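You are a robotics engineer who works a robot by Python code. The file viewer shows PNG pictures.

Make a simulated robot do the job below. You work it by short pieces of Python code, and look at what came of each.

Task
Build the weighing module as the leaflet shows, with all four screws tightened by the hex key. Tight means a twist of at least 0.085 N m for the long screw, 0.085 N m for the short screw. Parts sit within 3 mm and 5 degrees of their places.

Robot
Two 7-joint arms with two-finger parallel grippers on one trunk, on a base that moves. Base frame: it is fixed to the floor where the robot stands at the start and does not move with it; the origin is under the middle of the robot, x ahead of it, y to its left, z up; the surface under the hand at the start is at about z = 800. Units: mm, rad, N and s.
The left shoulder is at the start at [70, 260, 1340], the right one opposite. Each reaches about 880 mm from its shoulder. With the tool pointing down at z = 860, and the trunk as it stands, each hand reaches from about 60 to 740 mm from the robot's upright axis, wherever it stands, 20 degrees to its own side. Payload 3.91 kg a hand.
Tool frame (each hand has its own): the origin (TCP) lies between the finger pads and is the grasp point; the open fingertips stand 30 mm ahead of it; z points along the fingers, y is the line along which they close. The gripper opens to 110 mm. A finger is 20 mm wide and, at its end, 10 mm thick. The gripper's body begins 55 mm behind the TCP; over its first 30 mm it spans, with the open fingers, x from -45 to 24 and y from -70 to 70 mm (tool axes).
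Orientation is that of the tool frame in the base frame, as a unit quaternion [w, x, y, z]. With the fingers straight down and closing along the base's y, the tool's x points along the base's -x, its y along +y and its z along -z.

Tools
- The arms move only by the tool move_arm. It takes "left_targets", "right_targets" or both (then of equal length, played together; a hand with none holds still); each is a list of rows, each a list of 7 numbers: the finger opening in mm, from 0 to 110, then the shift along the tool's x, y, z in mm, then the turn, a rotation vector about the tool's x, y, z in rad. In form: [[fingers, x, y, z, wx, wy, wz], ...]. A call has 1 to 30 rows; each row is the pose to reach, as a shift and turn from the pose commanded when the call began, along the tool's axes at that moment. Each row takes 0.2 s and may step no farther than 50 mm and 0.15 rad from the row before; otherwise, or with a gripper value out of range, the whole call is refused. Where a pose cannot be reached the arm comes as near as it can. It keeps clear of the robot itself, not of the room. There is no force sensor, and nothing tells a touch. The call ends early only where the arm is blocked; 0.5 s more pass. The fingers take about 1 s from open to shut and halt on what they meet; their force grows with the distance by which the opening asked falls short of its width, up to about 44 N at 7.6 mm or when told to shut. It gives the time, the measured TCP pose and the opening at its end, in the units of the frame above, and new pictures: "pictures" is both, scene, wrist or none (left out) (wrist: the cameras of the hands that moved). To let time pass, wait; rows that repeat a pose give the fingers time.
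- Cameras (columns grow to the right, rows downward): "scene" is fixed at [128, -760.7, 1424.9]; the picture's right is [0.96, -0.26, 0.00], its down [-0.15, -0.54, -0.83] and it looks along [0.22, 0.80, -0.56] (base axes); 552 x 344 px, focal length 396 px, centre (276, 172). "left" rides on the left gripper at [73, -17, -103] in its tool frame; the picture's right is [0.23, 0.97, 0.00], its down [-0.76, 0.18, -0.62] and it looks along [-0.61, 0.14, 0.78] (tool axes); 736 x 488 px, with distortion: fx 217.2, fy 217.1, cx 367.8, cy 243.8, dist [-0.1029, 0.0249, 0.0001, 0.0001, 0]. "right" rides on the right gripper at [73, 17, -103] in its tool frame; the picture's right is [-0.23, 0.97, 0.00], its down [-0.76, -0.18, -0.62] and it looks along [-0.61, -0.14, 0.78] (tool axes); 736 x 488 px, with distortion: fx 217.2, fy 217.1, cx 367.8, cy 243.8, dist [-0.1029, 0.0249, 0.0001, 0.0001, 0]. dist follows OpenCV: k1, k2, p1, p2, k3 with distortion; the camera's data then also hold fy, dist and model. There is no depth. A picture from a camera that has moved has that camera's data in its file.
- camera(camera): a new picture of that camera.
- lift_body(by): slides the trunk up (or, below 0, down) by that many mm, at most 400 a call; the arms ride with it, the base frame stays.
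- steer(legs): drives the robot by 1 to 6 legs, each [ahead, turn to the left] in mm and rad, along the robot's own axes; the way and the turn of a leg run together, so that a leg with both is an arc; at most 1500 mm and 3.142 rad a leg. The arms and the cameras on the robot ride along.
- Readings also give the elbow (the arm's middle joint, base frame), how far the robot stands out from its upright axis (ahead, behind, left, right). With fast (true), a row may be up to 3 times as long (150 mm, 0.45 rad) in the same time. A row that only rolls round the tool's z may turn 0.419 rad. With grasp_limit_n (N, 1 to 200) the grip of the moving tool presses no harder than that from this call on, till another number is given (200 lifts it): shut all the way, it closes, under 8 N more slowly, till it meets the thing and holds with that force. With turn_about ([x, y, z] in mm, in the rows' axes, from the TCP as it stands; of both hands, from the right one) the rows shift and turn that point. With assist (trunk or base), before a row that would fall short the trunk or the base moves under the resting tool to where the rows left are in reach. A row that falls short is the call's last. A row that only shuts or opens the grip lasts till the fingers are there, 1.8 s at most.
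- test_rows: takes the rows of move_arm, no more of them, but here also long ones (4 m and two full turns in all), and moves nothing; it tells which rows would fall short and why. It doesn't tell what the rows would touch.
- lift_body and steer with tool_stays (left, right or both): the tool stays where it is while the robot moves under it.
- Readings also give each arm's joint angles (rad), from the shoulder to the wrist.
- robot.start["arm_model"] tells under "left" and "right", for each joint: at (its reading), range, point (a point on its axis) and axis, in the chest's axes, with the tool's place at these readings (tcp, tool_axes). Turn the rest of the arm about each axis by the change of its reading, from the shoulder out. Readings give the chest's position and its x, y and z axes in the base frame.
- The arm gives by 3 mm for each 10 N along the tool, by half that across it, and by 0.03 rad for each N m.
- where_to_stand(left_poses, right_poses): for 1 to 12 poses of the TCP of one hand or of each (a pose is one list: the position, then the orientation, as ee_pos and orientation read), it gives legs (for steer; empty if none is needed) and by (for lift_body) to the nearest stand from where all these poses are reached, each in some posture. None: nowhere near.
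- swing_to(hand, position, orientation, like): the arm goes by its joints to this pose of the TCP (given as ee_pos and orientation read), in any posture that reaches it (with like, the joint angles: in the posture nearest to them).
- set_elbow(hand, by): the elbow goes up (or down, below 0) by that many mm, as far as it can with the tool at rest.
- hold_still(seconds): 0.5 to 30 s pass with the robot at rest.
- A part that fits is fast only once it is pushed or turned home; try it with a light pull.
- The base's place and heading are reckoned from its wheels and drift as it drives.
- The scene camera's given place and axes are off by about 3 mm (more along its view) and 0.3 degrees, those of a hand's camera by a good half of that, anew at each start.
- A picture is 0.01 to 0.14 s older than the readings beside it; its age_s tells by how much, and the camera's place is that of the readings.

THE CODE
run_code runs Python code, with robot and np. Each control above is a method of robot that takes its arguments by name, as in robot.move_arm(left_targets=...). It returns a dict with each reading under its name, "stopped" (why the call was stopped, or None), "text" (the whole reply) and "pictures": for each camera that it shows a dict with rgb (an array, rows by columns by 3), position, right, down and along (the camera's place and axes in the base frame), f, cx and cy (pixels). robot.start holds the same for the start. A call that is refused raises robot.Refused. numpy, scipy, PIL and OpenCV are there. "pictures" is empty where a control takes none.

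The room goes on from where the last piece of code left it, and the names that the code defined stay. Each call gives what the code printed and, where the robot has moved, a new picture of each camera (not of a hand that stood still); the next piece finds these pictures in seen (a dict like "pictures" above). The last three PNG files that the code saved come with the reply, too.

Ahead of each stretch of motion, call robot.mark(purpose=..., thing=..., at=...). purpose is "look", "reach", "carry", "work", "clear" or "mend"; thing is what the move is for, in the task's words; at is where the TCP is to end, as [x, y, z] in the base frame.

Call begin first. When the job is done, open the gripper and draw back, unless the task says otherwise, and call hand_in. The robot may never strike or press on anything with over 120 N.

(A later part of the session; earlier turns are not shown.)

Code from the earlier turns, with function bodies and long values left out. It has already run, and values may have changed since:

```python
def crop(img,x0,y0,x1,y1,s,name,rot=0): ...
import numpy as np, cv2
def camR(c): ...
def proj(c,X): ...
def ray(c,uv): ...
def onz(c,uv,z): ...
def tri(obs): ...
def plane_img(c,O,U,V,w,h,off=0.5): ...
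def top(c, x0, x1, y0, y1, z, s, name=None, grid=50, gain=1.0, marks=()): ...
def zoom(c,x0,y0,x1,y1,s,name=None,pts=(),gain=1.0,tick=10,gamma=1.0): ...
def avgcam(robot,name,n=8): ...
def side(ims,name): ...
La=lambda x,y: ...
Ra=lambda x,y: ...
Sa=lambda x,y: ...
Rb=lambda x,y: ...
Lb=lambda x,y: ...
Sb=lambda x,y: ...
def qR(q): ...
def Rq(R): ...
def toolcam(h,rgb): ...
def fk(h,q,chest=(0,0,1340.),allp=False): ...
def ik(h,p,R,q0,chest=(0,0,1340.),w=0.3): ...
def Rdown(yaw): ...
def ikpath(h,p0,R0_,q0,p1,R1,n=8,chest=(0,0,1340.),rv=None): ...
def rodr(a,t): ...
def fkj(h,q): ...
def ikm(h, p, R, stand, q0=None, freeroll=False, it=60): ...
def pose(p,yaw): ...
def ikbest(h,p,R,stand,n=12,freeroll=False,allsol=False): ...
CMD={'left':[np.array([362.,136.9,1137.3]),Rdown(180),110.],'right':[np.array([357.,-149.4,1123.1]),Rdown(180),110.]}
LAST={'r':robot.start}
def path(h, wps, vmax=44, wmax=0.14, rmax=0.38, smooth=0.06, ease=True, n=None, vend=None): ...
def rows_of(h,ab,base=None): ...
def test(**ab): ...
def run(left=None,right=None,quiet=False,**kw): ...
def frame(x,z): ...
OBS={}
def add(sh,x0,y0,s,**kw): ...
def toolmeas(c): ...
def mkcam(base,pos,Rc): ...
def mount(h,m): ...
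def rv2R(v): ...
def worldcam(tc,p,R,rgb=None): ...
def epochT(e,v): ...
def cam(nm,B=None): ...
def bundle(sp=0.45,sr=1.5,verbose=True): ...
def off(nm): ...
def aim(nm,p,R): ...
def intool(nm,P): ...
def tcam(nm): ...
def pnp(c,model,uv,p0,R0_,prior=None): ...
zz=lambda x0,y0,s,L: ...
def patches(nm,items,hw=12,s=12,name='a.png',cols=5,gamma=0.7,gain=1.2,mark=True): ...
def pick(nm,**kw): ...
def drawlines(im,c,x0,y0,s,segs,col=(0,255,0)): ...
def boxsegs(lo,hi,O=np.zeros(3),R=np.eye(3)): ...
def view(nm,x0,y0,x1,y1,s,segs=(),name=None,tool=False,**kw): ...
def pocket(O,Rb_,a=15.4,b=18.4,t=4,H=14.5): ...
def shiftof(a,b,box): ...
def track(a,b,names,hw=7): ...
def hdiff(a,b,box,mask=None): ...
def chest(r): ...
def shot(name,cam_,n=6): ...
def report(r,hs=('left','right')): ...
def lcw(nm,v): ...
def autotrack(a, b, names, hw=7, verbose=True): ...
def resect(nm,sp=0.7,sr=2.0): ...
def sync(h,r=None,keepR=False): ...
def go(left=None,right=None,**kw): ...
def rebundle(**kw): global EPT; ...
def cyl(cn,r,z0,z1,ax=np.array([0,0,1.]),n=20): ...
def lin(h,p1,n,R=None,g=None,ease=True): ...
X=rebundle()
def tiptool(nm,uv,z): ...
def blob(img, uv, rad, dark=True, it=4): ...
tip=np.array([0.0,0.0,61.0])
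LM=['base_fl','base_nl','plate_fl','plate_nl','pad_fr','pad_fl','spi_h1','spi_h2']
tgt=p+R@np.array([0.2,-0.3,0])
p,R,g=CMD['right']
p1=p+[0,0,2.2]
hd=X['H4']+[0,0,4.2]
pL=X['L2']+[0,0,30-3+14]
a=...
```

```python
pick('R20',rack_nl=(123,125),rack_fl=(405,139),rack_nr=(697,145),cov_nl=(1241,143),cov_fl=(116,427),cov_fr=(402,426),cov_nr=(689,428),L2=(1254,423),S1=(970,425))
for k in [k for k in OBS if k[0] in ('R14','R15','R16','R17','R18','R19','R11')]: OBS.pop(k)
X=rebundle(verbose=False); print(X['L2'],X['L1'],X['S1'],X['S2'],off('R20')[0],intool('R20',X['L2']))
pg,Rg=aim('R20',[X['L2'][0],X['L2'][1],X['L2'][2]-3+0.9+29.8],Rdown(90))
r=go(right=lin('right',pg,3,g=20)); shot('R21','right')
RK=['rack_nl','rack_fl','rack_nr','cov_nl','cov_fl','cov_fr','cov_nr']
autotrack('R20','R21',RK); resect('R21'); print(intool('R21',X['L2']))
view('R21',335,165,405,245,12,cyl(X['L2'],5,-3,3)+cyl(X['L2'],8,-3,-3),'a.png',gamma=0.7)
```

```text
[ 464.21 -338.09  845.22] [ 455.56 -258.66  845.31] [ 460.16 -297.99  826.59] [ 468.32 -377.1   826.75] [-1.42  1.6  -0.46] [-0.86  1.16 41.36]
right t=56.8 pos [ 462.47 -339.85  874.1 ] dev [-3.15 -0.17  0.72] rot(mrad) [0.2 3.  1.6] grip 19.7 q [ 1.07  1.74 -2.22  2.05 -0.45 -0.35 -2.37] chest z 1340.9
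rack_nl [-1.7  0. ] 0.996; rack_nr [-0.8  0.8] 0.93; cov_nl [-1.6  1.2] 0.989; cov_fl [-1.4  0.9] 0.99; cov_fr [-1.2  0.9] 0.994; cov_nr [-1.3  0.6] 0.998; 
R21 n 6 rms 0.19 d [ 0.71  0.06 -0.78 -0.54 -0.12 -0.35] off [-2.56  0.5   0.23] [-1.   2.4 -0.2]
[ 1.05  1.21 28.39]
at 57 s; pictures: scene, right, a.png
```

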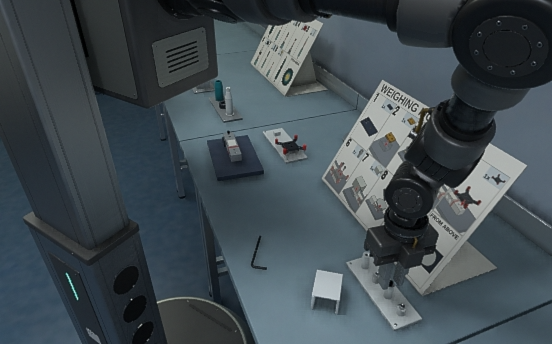

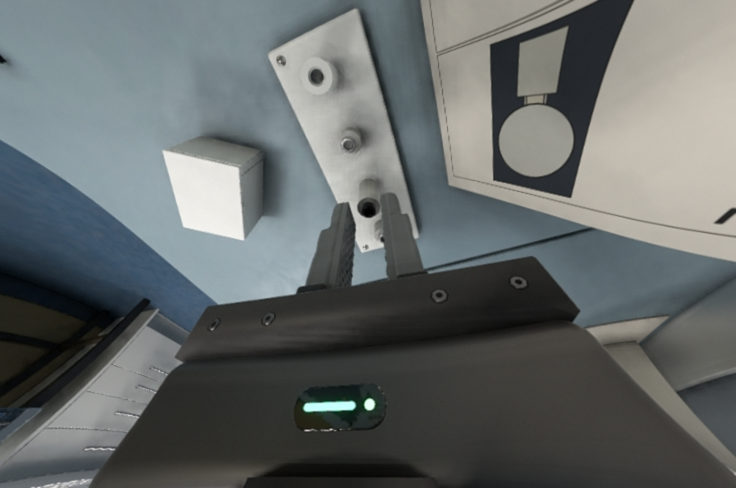

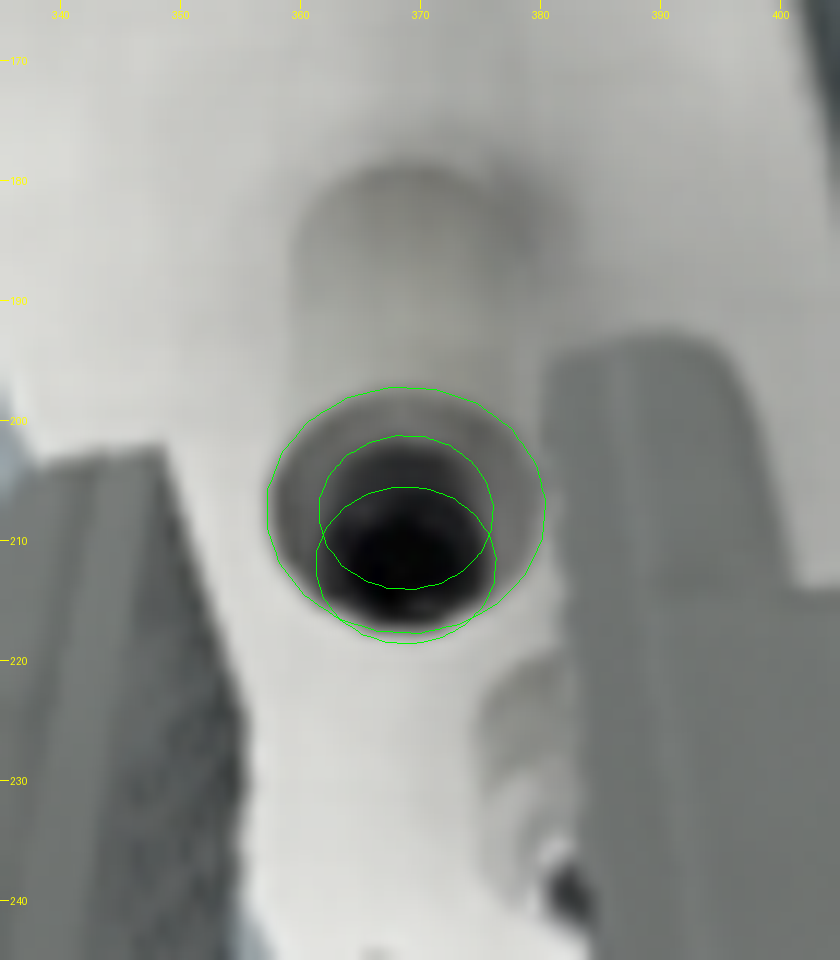

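```python
p,R,g=CMD['right']; p=p+R@np.array([0,1.0,0.4])
r=run(right=[[p,R,20],[p,R,0]]); shot('R22','right')
assert 7<r['right_gripper_width']<11
robot.mark(purpose='carry',thing='long screw',at=[272,291.6,881])
a0=[[p+[0,0,z],R,0] for z in (4,14,28,42)]
sv=CMD['right']; CMD['right']=a0[-1]
dp=np.array([-0.8,-0.8,-0.7]); tg=X['H3']+[0,-0.6,63+6]-dp
a1=path('right',[([460,-300,928],R,0),([450,-60,926],R,0),([400,130,928],R,0),(tg+[8,-10,17],R,0),(tg+[0,0,12],R,0)],vmax=44,rmax=0.14); CMD['right']=sv
r=go(right=a0+a1+[[tg+[0,0,6],R,0],[tg+[0,0,2],R,0],[tg,R,0]]); shot('R23','right')
autotrack('R13','R23',LM+['plate_nr','pad_nr']); resect('R23'); print(intool('R23',X['H3']))
side([view('R23',350,165,385,225,18,cyl(X['H3'],3.3,0,0),gamma=0.7),view('R23',350,165,385,225,18,(),gamma=0.5)],'a.png')
```

```text
right t=57.9 pos [ 463.97 -340.16  872.5 ] dev [-2.66 -0.48 -0.48] rot(mrad) [-2.7  3.   1.6] grip 8.7 q [ 1.07  1.74 -2.22  2.05 -0.45 -0.35 -2.37] chest z 1340.9
right t=63.2 pos [271.88 290.88 917.  ] dev [-0.92 -0.89  1.3 ] rot(mrad) [-2.7  5.8  1.6] grip 8.7 q [ 1.41 -0.15 -1.95  1.61 -1.22 -0.17 -0.67] chest z 1338.3
base_fl [0.8 3.3] 0.957; base_nl [0.5 2.1] 0.974; plate_nl [-0.1  1.1] 0.991; pad_fr [-0.3  1. ] 0.995; pad_fl [-0.2  0.9] 0.99; spi_h1 [-0.1  0.7] 0.985; spi_h2 [0.1 0.7] 0.993; plate_nr [0.  0.7] 0.94; pad_nr [-0.4  0.9] 0.992; 
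R23 n 9 rms 0.53 d [ 0.    1.22 -0.28 -0.53 -0.41 -1.28] off [-1.22  0.34  1.04] [-2.9  3.9 -1. ]
[-0.52  0.69 70.74]
at 63 s; pictures: scene, right, a.png
```

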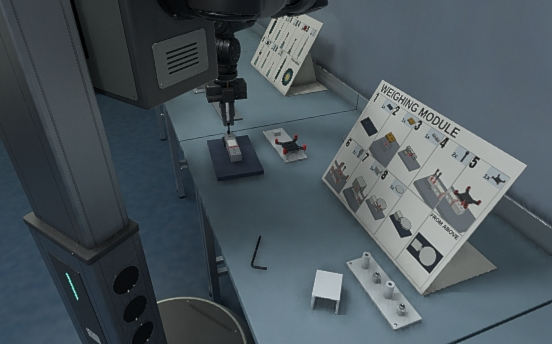

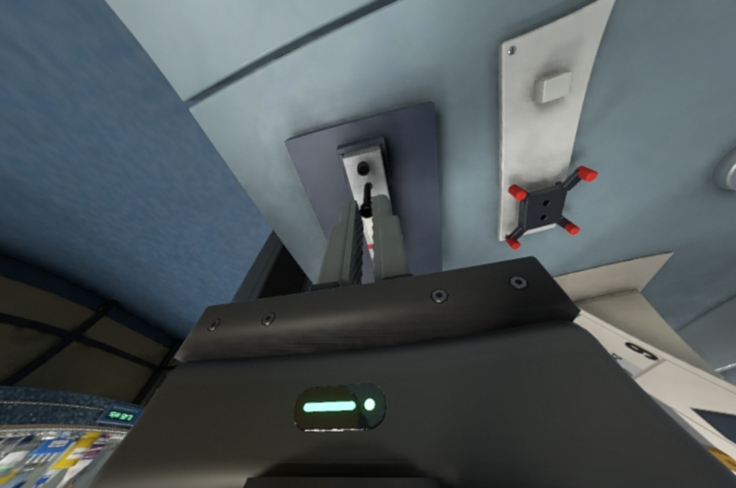

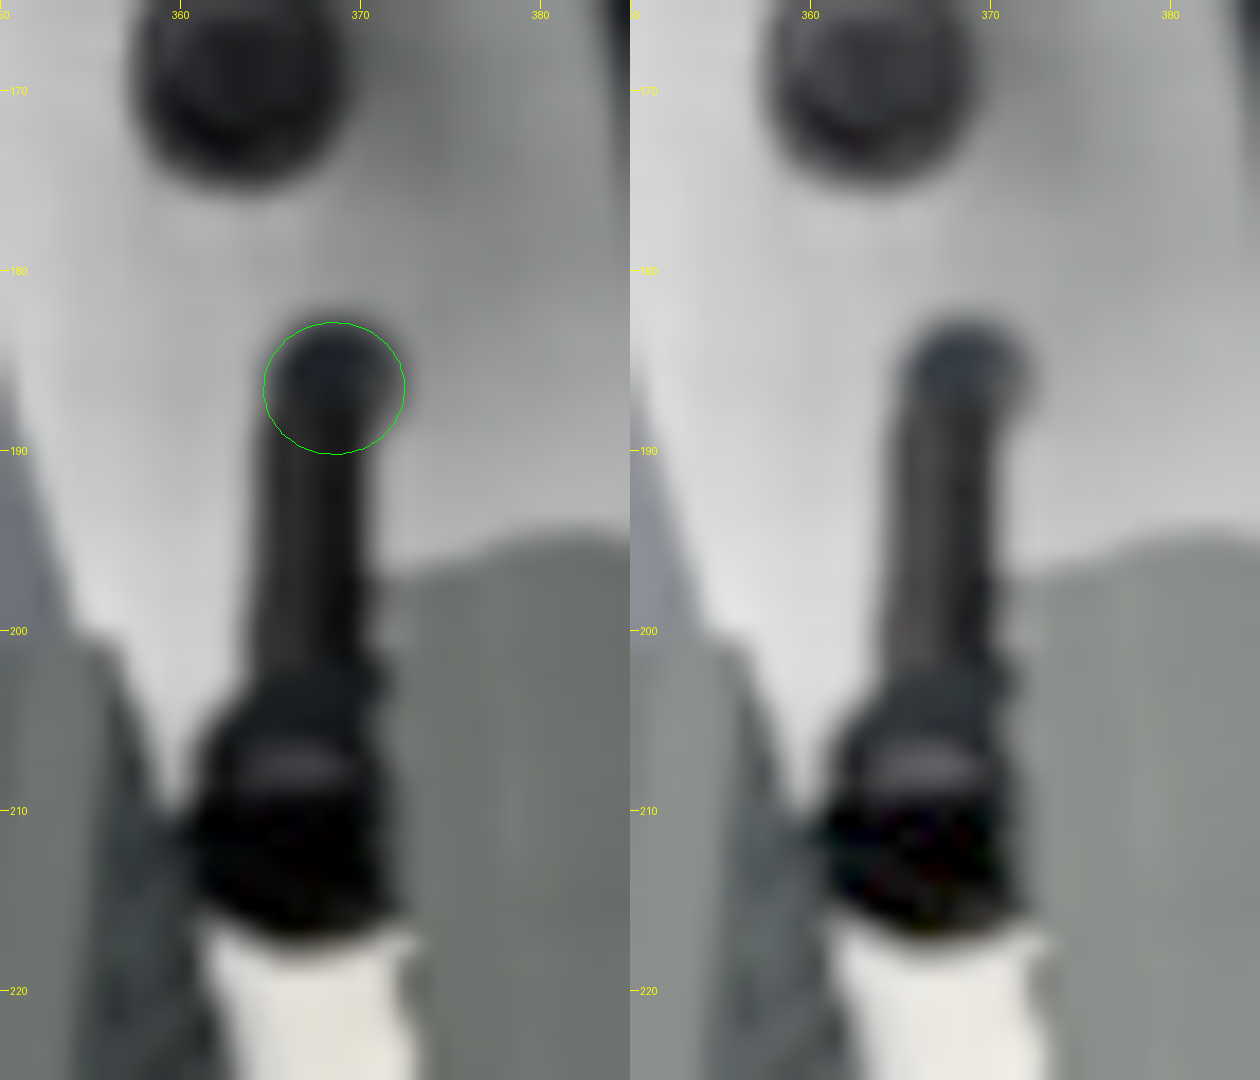

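```python
for k in ('base_fl','base_nl'): OBS.pop(('R23',k))
OBS[('R23','H3')]=(368.5,186.1); resect('R23')
tip=tiptool('R23',(367.3,190.0),63); hole=onz(tcam('R23'),(368.5,186.1),intool('R23',X['H3'])[2]); print(tip,hole)
p,R,g=CMD['right']; d=hole-tip; tgt=p+R@np.array([d[0],d[1],0])
r=go(right=[[tgt+[0,0,-z],R,0] for z in (2,5,d[2]-0.5)]); shot('R24','right')
LM2=['plate_nl','pad_fr','pad_fl','spi_h1','spi_h2','pad_nr','base_nl','base_fl']
autotrack('R23','R24',LM2); resect('R24'); print(intool('R24',X['H3'])-tip)
side([view('R24',350,165,385,225,15,cyl(X['H3'],3.3,0,0),gamma=0.7),view('R24',350,165,385,225,15,(),gamma=0.5)],'a.png')
```

```text
R23 n 8 rms 0.15 d [ 0.12  0.57 -0.29  0.55  0.06  0.65] off [-1.11 -0.31  1.04] [-1.9  4.4  0.9]
[ 0.16 -0.21 63.  ] [-0.05  0.74 70.73]
right t=64.1 pos [273.48 291.07 908.8 ] dev [-0.27 -0.48  0.33] rot(mrad) [-2.7  3.   1.6] grip 8.7 q [ 1.39 -0.15 -1.96  1.59 -1.21 -0.18 -0.69] chest z 1338.3
plate_nl [ 1.6 -0.4] 0.997; pad_fr [0.9 0.5] 0.995; pad_fl [1.3 0.2] 0.996; spi_h1 [1. 0.] 0.975; spi_h2 [1.1 0.1] 0.99; pad_nr [0.7 0.3] 0.99; 
R24 n 6 rms 0.10 d [-0.62 -0.05 -0.37 -0.2   1.08  0.67] off [-1.26  0.05  0.46] [-2.3  3.4  0.3]
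[-0.22 -0.08 -0.07]
at 64 s; pictures: scene, right, a.png
```

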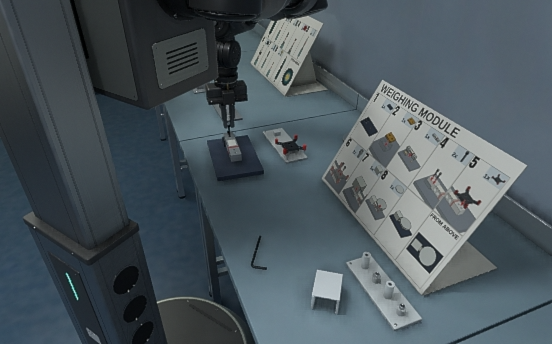

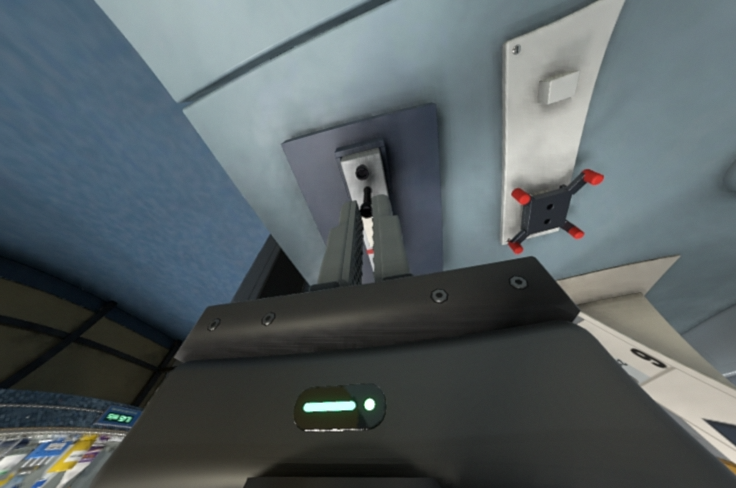

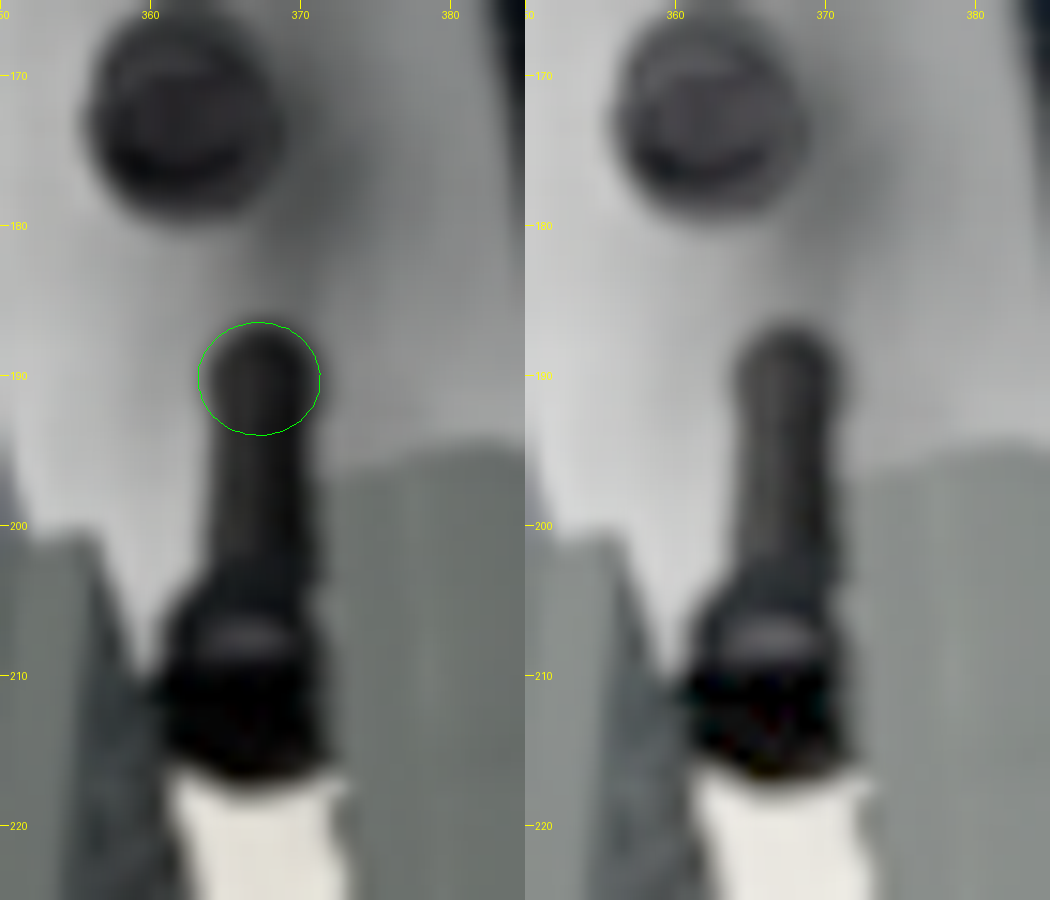

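```python
p,R,g=CMD['right']
r=go(right=[[p+[0,-0.1,-z],R,0] for z in (1.5,3.5,6)]); shot('R25','right')
autotrack('R24','R25',LM2); resect('R25'); d=intool('R25',X['H3'])-tip; sh=shiftof('R24','R25',(359,203,373,220)); print(d,sh)
if d[2]<-4.8 and np.abs(sh[0]).max()<0.5:
    p,R,g=CMD['right']; tgt=p+R@np.array([-0.7,0,0]); D=28.3+d[2]
    r=go(right=[[p+(tgt-p)*f+[0,0,-D*f],R,0] for f in (0.15,0.4,0.65,0.85,1)]); shot('R26','right')
    autotrack('R25','R26',LM2); resect('R26'); print(intool('R26',X['H3'])-tip,shiftof('R24','R26',(359,203,373,220)))
    view('R26',340,165,395,230,15,cyl(X['H3'],3.3,0,0),'a.png',gamma=0.6)
```

```text
right t=65.0 pos [272.28 292.38 901.2 ] dev [-1.46  0.92 -1.27] rot(mrad) [-5.5  3.   1.6] grip 8.7 q [ 1.38 -0.15 -1.97  1.57 -1.2  -0.18 -0.7 ] chest z 1338.3
plate_nl [-0.5  0. ] 0.997; pad_fr [-0.7  0.4] 0.995; pad_fl [-0.6  0.1] 0.995; spi_h1 [-0.4 -0.1] 0.988; spi_h2 [-0.4 -0.1] 0.981; pad_nr [-2.  -3.4] 0.736; 
R25 n 5 rms 0.15 d [ 0.32 -0.1   0.08 -0.2  -0.18  0.79] off [-0.66  1.09 -0.76] [-4.4  2.1  0.4]
[-1.04 -0.77 -7.29] (array([-0.01,  0.17], dtype=float32), 0.9875753248152201)
right t=66.3 pos [272.79 293.18 880.2 ] dev [-0.96  2.42 -1.26] rot(mrad) [-2.7  3.   1.6] grip 8.7 q [ 1.34 -0.16 -2.    1.52 -1.17 -0.21 -0.74] chest z 1338.4
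plate_nl [ 0.9 -1.2] 0.998; pad_fr [ 0.2 -0.4] 0.997; pad_fl [ 0.5 -0.7] 0.994; spi_h1 [ 0.6 -0.9] 0.992; spi_h2 [ 0.5 -0.9] 0.977; 
R26 n 5 rms 0.15 d [-0.46 -0.45  0.25 -0.79 -0.12  0.34] off [-1.26  1.63 -0.4 ] [-3.1  2.4  0. ]
[ -0.96  -0.21 -27.94] (array([-0.08,  2.4 ], dtype=float32), 0.8128779679426095)
at 66 s; pictures: scene, right, a.png
```

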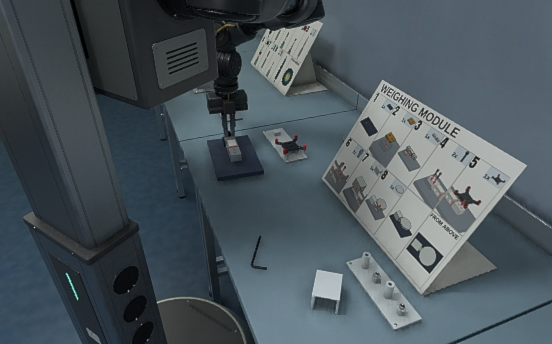

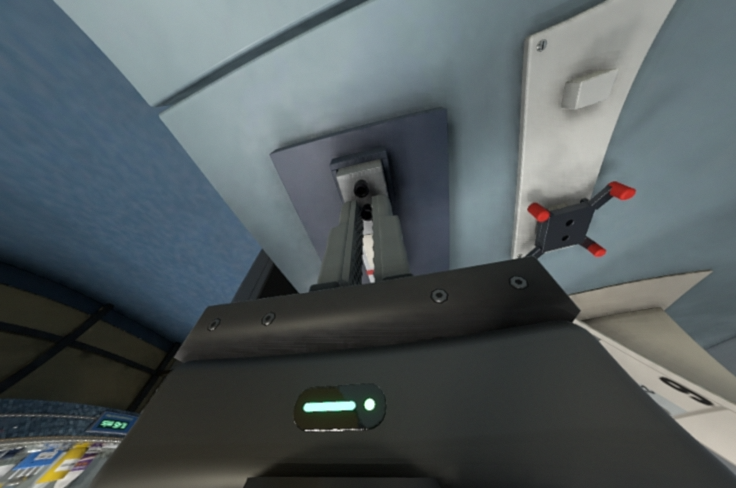

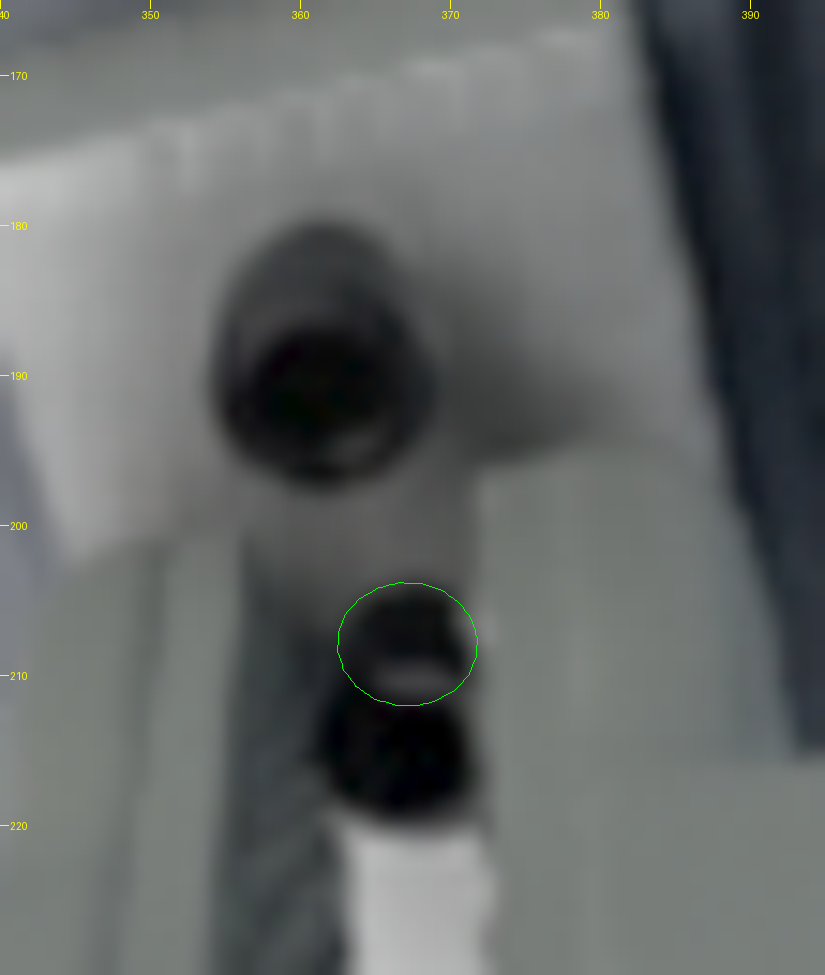

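```python
p,R,g=CMD['right']
robot.mark(purpose='clear',thing='long screw',at=[273,292,940])
r=run(right=[[p,R,22]]); shot('R27','right')
autotrack('R26','R27',LM2); resect('R27')
view('R27',340,155,395,235,13,cyl(X['H3']+[0,0,4],5,0,6)+cyl(X['H4']+[0,0,4],5,0,6),'a.png',gamma=0.6)
HD=41.3
f_=np.array([np.cos(np.radians(HD)),np.sin(np.radians(HD)),0]); l_=np.array([-f_[1],f_[0],0]); Z=np.array([0,0,1.])
stand=(0,0,HD,1400)
ka=np.array([0.414,0.910,0]); ktip=np.array([270.3,-109.6,802.7])
qk,e,mg,el=ikm('right',ktip-13*ka+[0,0,27.5],Rdown(65.5),stand,freeroll=True); print('key',qk,e,mg,el)
qL=np.array(LAST['r']['left_joint angles'])
def handover(C,az,tilt):
    # C: key tip; az: heading of the left tool's z (deg); tilt of the left tool from straight down
    hz=np.array([np.cos(np.radians(az)),np.sin(np.radians(az)),0]); t=np.radians(tilt)
    zL=hz*np.sin(t)-Z*np.cos(t); zR=-hz*np.cos(t)-Z*np.sin(t)
    RR=frame(zL,zR); RL=frame(RR[:,1],zL)
    return C-RR@np.array([13,0,27.4]),RR,C-74*zL,RL
res=[]
for fw in (330,400):
  for lt in (-60,20):
    for zz_ in (930,):
      for az in (-110,-80,-50,-20,10):
        for tilt in (30,45,60):
            C=f_*fw+l_*lt+Z*zz_; pR,RR,pLh,RL=handover(C,az,tilt)
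            a=ikm('right',pR,RR,stand,q0=qk,freeroll=True,it=40); b=ikm('left',pLh,RL,stand,q0=qL,freeroll=True,it=40)
            if a[1]<1 and b[1]<1: res.append((min(a[2],b[2]),fw,lt,zz_,az,tilt,a[0],b[0]))
for x in sorted(res,key=lambda x:-x[0])[:25]: print(round(x[0],2),x[1:6],x[6],x[7])
```

```text
right t=66.9 pos [272.79 293.38 880.  ] dev [-0.96  2.62 -1.46] rot(mrad) [-2.7  3.   1.6] grip 21.7 q [ 1.34 -0.16 -2.    1.52 -1.17 -0.21 -0.74] chest z 1338.3
plate_nl [ 0.7 -1.3] 0.998; pad_fr [ 0.2 -0.5] 0.998; pad_fl [ 0.4 -0.7] 0.996; spi_h1 [ 0.5 -1.1] 0.992; spi_h2 [ 0.5 -0.8] 0.984; 
R27 n 5 rms 0.19 d [-0.41 -0.46  0.26 -0.74 -0.1   0.11] off [-1.25  1.81 -0.64] [-3.2  2.2 -0.2]
key [ 0.43  0.86 -1.81  2.15 -0.67 -1.16 -1.21] 1.4452613495870826e-13 0.3585583233859446 [ 480.7  -279.48 1152.49]
0.63 (400, -60, 930, -50, 45) [ 0.75  0.66 -1.31  1.88 -0.77 -0.21  0.8 ] [ 1.15  0.46 -1.84  1.87 -0.45 -0.21 -3.64]
0.63 (400, -60, 930, -50, 30) [ 0.58  0.7  -1.19  1.78 -0.63  0.07  0.59] [ 1.31  0.27 -1.89  1.88 -0.72 -0.31 -3.32]
0.57 (400, 20, 930, -50, 45) [ 0.77  0.46 -1.33  1.81 -0.79 -0.32  0.86] [ 1.16  0.66 -1.87  1.94 -0.43 -0.11 -3.74]
0.56 (400, 20, 930, -80, 30) [ 0.3   0.51 -1.16  1.95 -0.14 -0.55  0.55] [ 1.4   0.37 -1.96  1.75 -0.78  0.14 -3.92]
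0.55 (400, -60, 930, -50, 60) [ 1.    0.54 -1.55  1.92 -0.92 -0.38  1.12] [ 1.    0.56 -1.84  1.77 -0.19  0.04 -3.86]
0.54 (400, 20, 930, -50, 60) [ 1.03  0.33 -1.58  1.81 -0.93 -0.43  1.21] [ 1.02  0.73 -1.87  1.81 -0.18  0.18 -3.93]
0.53 (400, 20, 930, -80, 45) [ 0.51  0.45 -1.22  1.99 -0.52 -0.85  0.97] [ 1.31  0.45 -1.96  1.6  -0.64  0.41 -4.09]
0.52 (400, 20, 930, -50, 30) [ 0.59  0.52 -1.19  1.74 -0.64 -0.07  0.61] [ 1.31  0.49 -1.9   1.99 -0.7  -0.28 -3.44]
0.51 (330, 20, 930, -50, 60) [ 0.98  0.33 -1.65  2.   -0.93 -0.6   1.35] [ 0.91  0.8  -1.86  1.99 -0.16  0.02 -4.01]
0.5 (400, 20, 930, -110, 30) [-0.01  0.22 -1.15  1.96  0.7  -0.71 -0.06] [ 1.48  0.14 -2.06  1.47 -0.91  0.46 -4.41]
0.5 (400, -60, 930, -80, 30) [ 0.31  0.72 -1.16  2.01 -0.14 -0.41  0.63] [ 1.39  0.17 -1.94  1.62 -0.77  0.13 -3.82]
0.49 (400, 20, 930, -80, 60) [ 0.95  0.3  -1.56  1.92 -0.97 -0.83  1.74] [ 1.22  0.46 -1.99  1.39 -0.48  0.75 -4.18]
0.49 (400, -60, 930, -20, 60) [ 1.18  0.44 -1.73  1.74 -0.94 -0.01  0.7 ] [ 0.52  0.58 -1.51  2.03  0.06 -0.57 -4.06]
0.48 (400, -60, 930, -20, 30) [ 0.97  0.52 -1.54  1.43 -0.89  0.54  0.32] [ 1.28  0.19 -1.91  2.03 -0.83 -0.74 -2.67]
0.47 (330, 20, 930, -110, 30) [-0.21  0.2  -1.16  2.04  0.79 -0.6  -0.26] [ 1.44  0.21 -2.02  1.75 -0.89  0.27 -4.25]
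0.47 (400, -60, 930, -80, 60) [ 0.9   0.53 -1.5   2.04 -0.92 -0.78  1.6 ] [ 1.2   0.3  -1.97  1.33 -0.44  0.68 -4.08]
0.44 (400, -60, 930, -80, 45) [ 0.51  0.67 -1.22  2.07 -0.49 -0.71  0.97] [ 1.3   0.27 -1.94  1.51 -0.61  0.37 -3.99]
0.44 (330, -60, 930, -50, 45) [ 0.64  0.71 -1.33  2.07 -0.72 -0.36  0.81] [ 1.04  0.49 -1.82  2.06 -0.46 -0.41 -3.66]
0.44 (330, -60, 930, -50, 30) [ 0.47  0.78 -1.23  1.96 -0.54 -0.05  0.57] [ 1.25  0.26 -1.9   2.07 -0.77 -0.51 -3.2 ]
0.44 (330, 20, 930, -80, 30) [ 0.14  0.53 -1.21  2.08  0.03 -0.61  0.37] [ 1.35  0.41 -1.94  1.98 -0.79 -0.06 -3.81]
0.43 (400, 20, 930, -20, 60) [ 1.18  0.24 -1.73  1.62 -0.94 -0.03  0.78] [ 0.62  0.79 -1.66  2.08  0.15 -0.42 -4.01]
0.43 (330, 20, 930, -80, 60) [ 0.98  0.24 -1.74  2.09 -1.   -0.98  2.  ] [ 1.16  0.56 -1.95  1.65 -0.49  0.54 -4.18]
0.43 (400, -60, 930, -20, 45) [ 1.05  0.52 -1.6   1.61 -0.91  0.24  0.49] [ 0.93  0.47 -1.77  2.09 -0.29 -0.85 -3.45]
0.42 (400, 20, 930, -110, 45) [ 0.31  0.24 -1.45  1.98  0.94 -1.18  0.05] [ 1.41  0.1  -2.14  1.17 -0.89  0.85 -4.6 ]
0.41 (330, 20, 930, -110, 45) [-0.23  0.01 -1.04  2.1   0.99 -0.95 -0.65] [ 1.38  0.22 -2.05  1.51 -0.85  0.6  -4.44]
at 67 s; pictures: scene, right, a.png
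```

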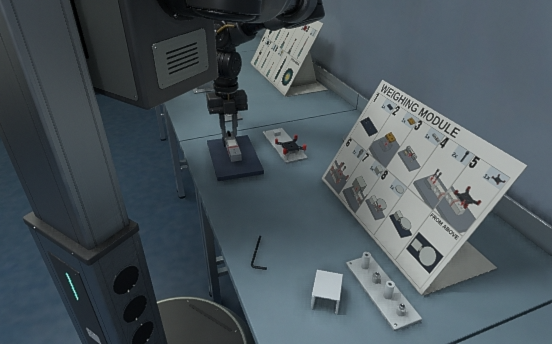

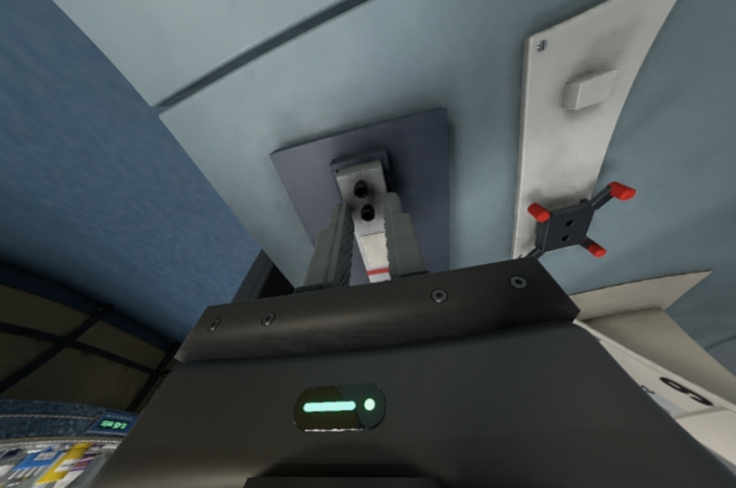

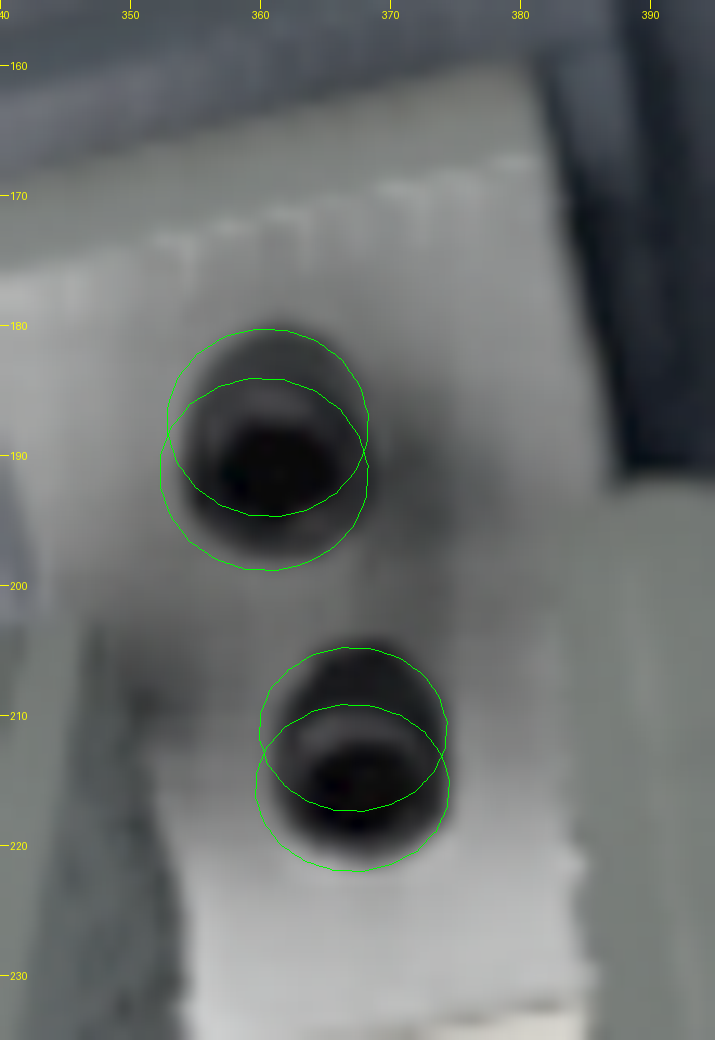

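```python
z0=LAST['r']['chest position'][2]
r=robot.lift_body(by=60); LAST['r']=r; print(r['text'])
for h in CMD: CMD[h][0]=CMD[h][0]+[0,0,60]
report(r)
shot('R28','right')
for fw,lt in ((400,-60),(380,-120),(350,-160)):
    for az,tilt in ((-50,45),(-60,45),(-50,38)):
        C=f_*fw+l_*lt+Z*950; pR,RR,pLh,RL=handover(C,az,tilt)
        a=ikm('right',pR,RR,stand,q0=qk,freeroll=True,it=40); b=ikm('left',pLh,RL,stand,q0=qL,freeroll=True,it=40)
        print(C.round(),az,tilt,round(a[2],2),round(b[2],2),a[0],b[0],a[3].round(),b[3].round())
view('R28',335,145,395,215,16,cyl(X['H3']+[0,0,4],5,0,6)+cyl(X['H4']+[0,0,4],5,0,6),'a.png',gamma=0.55)
```

```text
time: 68.3
left_ee_pos: [-0.7, 453.8, 1059.7]
left_orientation: [0.003, 0.912, -0.411, 0.001]
left_gripper_width: 39.7
left_joint angles: [1.909, 0.843, -2.546, 2.51, -0.92, -0.393, -1.724]
left_elbow: [-107.3, 616.0, 1463.8]
right_ee_pos: [271.0, 291.9, 939.3]
right_orientation: [-0.001, 0.704, 0.71, -0.001]
right_gripper_width: 21.7
right_joint angles: [1.347, -0.164, -2.016, 1.52, -1.152, -0.201, -0.735]
right_elbow: [432.3, 153.1, 1305.6]
trunk travel left (down, up): [-910.0, 30.0]
robot x, y, heading: [-2.3, 1.5, 0.724]
stands out: [493.0, 284.0, 611.0, 325.0]
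chest position: [0.0, 0.7, 1399.7]
chest axes: [[0.7492, 0.6624, -0.0004], [-0.6624, 0.7492, -0.0004], [0.0001, 0.0005, 1.0]]
left t=68.3 pos [   0.6   454.32 1059.7 ] dev [ 0.08  0.37 -0.3 ] rot(mrad) [-6.3  0.7 -0.7] grip 39.7 q [ 1.91  0.84 -2.55  2.51 -0.92 -0.39 -1.72] chest z 1399.7
right t=68.3 pos [271.68 291.38 939.3 ] dev [-2.07  0.62 -2.16] rot(mrad) [-2.7  3.   1.6] grip 21.7 q [ 1.35 -0.16 -2.02  1.52 -1.15 -0.2  -0.73] chest z 1399.7
[340. 219. 950.] -50 45 0.58 0.59 [ 0.8   0.67 -1.32  1.93 -0.79 -0.22  0.87] [ 1.19  0.47 -1.84  1.92 -0.47 -0.22 -3.59] [ 537. -156. 1186.] [  28.  563. 1262.]
[340. 219. 950.] -60 45 0.5 0.7 [ 0.72  0.69 -1.28  2.01 -0.72 -0.38  0.96] [ 1.24  0.43 -1.87  1.82 -0.51 -0.01 -3.7 ] [ 526. -174. 1171.] [  46.  560. 1277.]
[340. 219. 950.] -50 38 0.62 0.58 [ 0.7   0.71 -1.25  1.9  -0.71 -0.1   0.75] [ 1.27  0.39 -1.85  1.93 -0.6  -0.28 -3.45] [ 526. -181. 1172.] [  62.  554. 1284.]
[365. 161. 950.] -50 45 0.5 0.62 [ 0.76  0.84 -1.31  2.01 -0.75 -0.15  0.8 ] [ 1.16  0.32 -1.82  1.89 -0.49 -0.32 -3.52] [ 543. -217. 1205.] [  74.  530. 1247.]
[365. 161. 950.] -60 45 0.43 0.69 [ 0.67  0.86 -1.28  2.08 -0.67 -0.3   0.89] [ 1.21  0.29 -1.84  1.79 -0.52 -0.1  -3.63] [ 532. -235. 1195.] [  88.  528. 1263.]
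[365. 161. 950.] -50 38 0.55 0.62 [ 0.67  0.87 -1.26  1.96 -0.67 -0.02  0.7 ] [ 1.25  0.23 -1.85  1.89 -0.62 -0.35 -3.35] [ 532. -238. 1196.] [ 109.  517. 1274.]
[369. 111. 950.] -50 45 0.43 0.62 [ 0.7   0.97 -1.32  2.08 -0.71 -0.12  0.75] [ 1.12  0.21 -1.81  1.89 -0.52 -0.42 -3.47] [ 539. -265. 1222.] [  99.  501. 1230.]
[369. 111. 950.] -60 45 0.36 0.59 [ 0.61  1.   -1.29  2.15 -0.59 -0.26  0.83] [ 1.18  0.19 -1.83  1.8  -0.54 -0.2  -3.58] [ 528. -283. 1217.] [ 112.  502. 1248.]
[369. 111. 950.] -50 38 0.49 0.52 [ 0.62  0.99 -1.27  2.03 -0.62  0.03  0.65] [ 1.21  0.12 -1.83  1.88 -0.66 -0.44 -3.28] [ 529. -282. 1217.] [ 136.  485. 1260.]
at 68 s; pictures: scene, right, left, a.png
```

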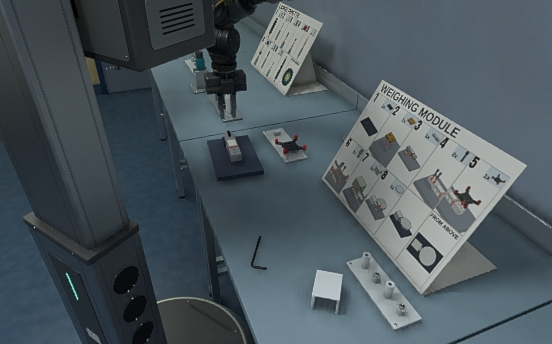

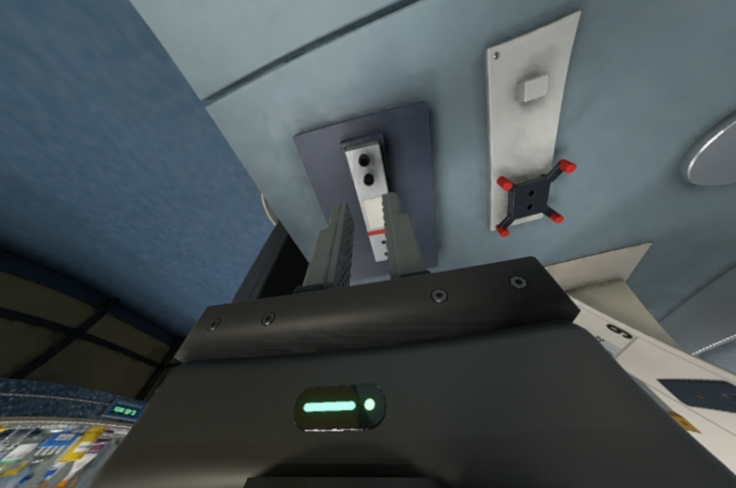

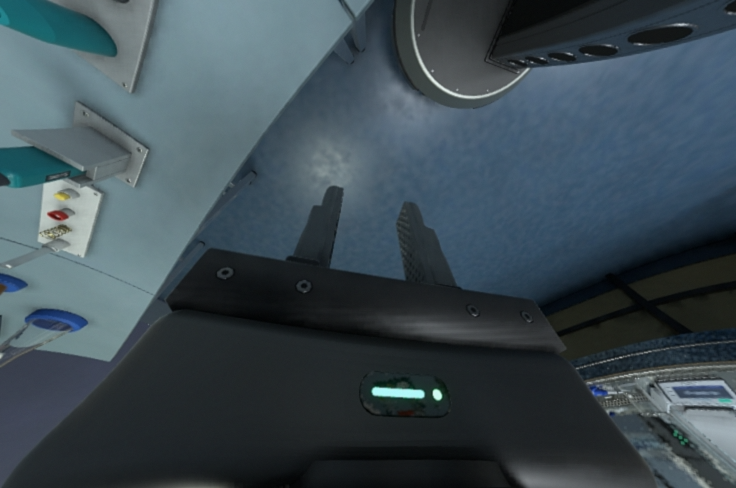

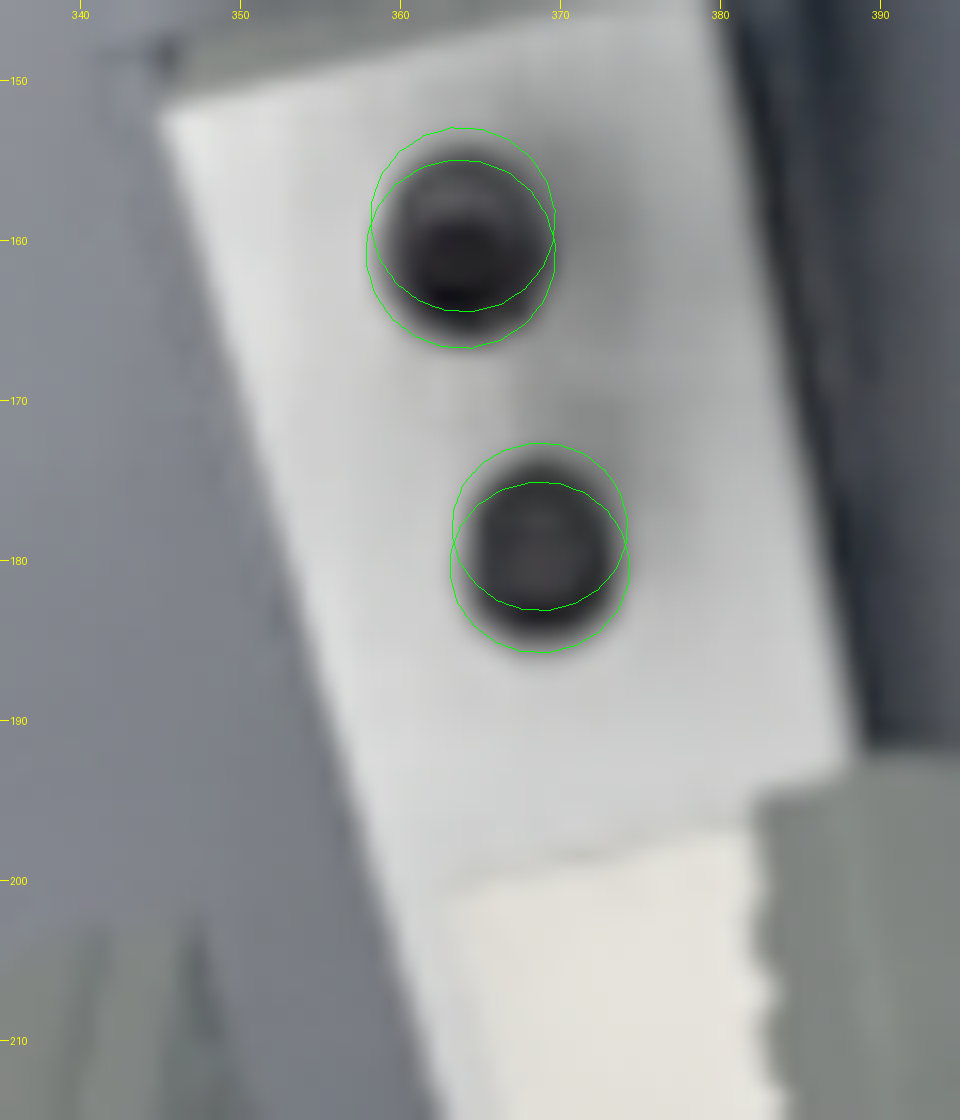

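```python
kyaw=np.degrees(np.arctan2(ka[1],ka[0]))
pk=ktip-13*ka; pk[2]=800.3+29.8
robot.mark(purpose='reach',thing='hex key',at=[float(x) for x in pk])
aR=path('right',[([290,120,925],Rdown(82),22),(pk+[3,25,42],Rdown(kyaw),22),(pk+[1,0,24],Rdown(kyaw),22),(pk+[1,0,12],Rdown(kyaw),22)],vmax=36,rmax=0.14)
aL=path('left',[([110,400,1050],Rdown(311.5+105),30)],n=len(aR),rmax=0.145)
print(len(aR))
r=go(left=aL,right=aR); shot('R29','right')
view('R29',310,150,450,290,8,(),'a.png',gamma=0.7)
top(cam('R29'),215,300,-225,-95,802.7,8,'b.png',grid=10,gain=1.3)
patches('R29',['cov_nl','cov_fl','cov_fr','cov_nr','rack_nl','rack_fl','key_long','key_short'],hw=14,s=10,name='c.png')
```

```text
14
left t=71.5 pos [ 110.3  400.4 1050.3] dev [0.3 0.4 0.3] rot(mrad) [-6.2 -1.1 -0. ] grip 30.0 q [ 1.68  0.53 -2.16  2.38 -1.11 -0.3   0.44] chest z 1400.0
right t=71.5 pos [ 264.01 -120.89  841.3 ] dev [-1.91  0.54 -0.8 ] rot(mrad) [-5.1 -3.2 -1.6] grip 21.7 q [ 0.7   0.75 -2.16  2.2  -0.67 -1.16 -0.93] chest z 1400.0
at 72 s; pictures: scene, right, left, a.png, b.png, c.png
```

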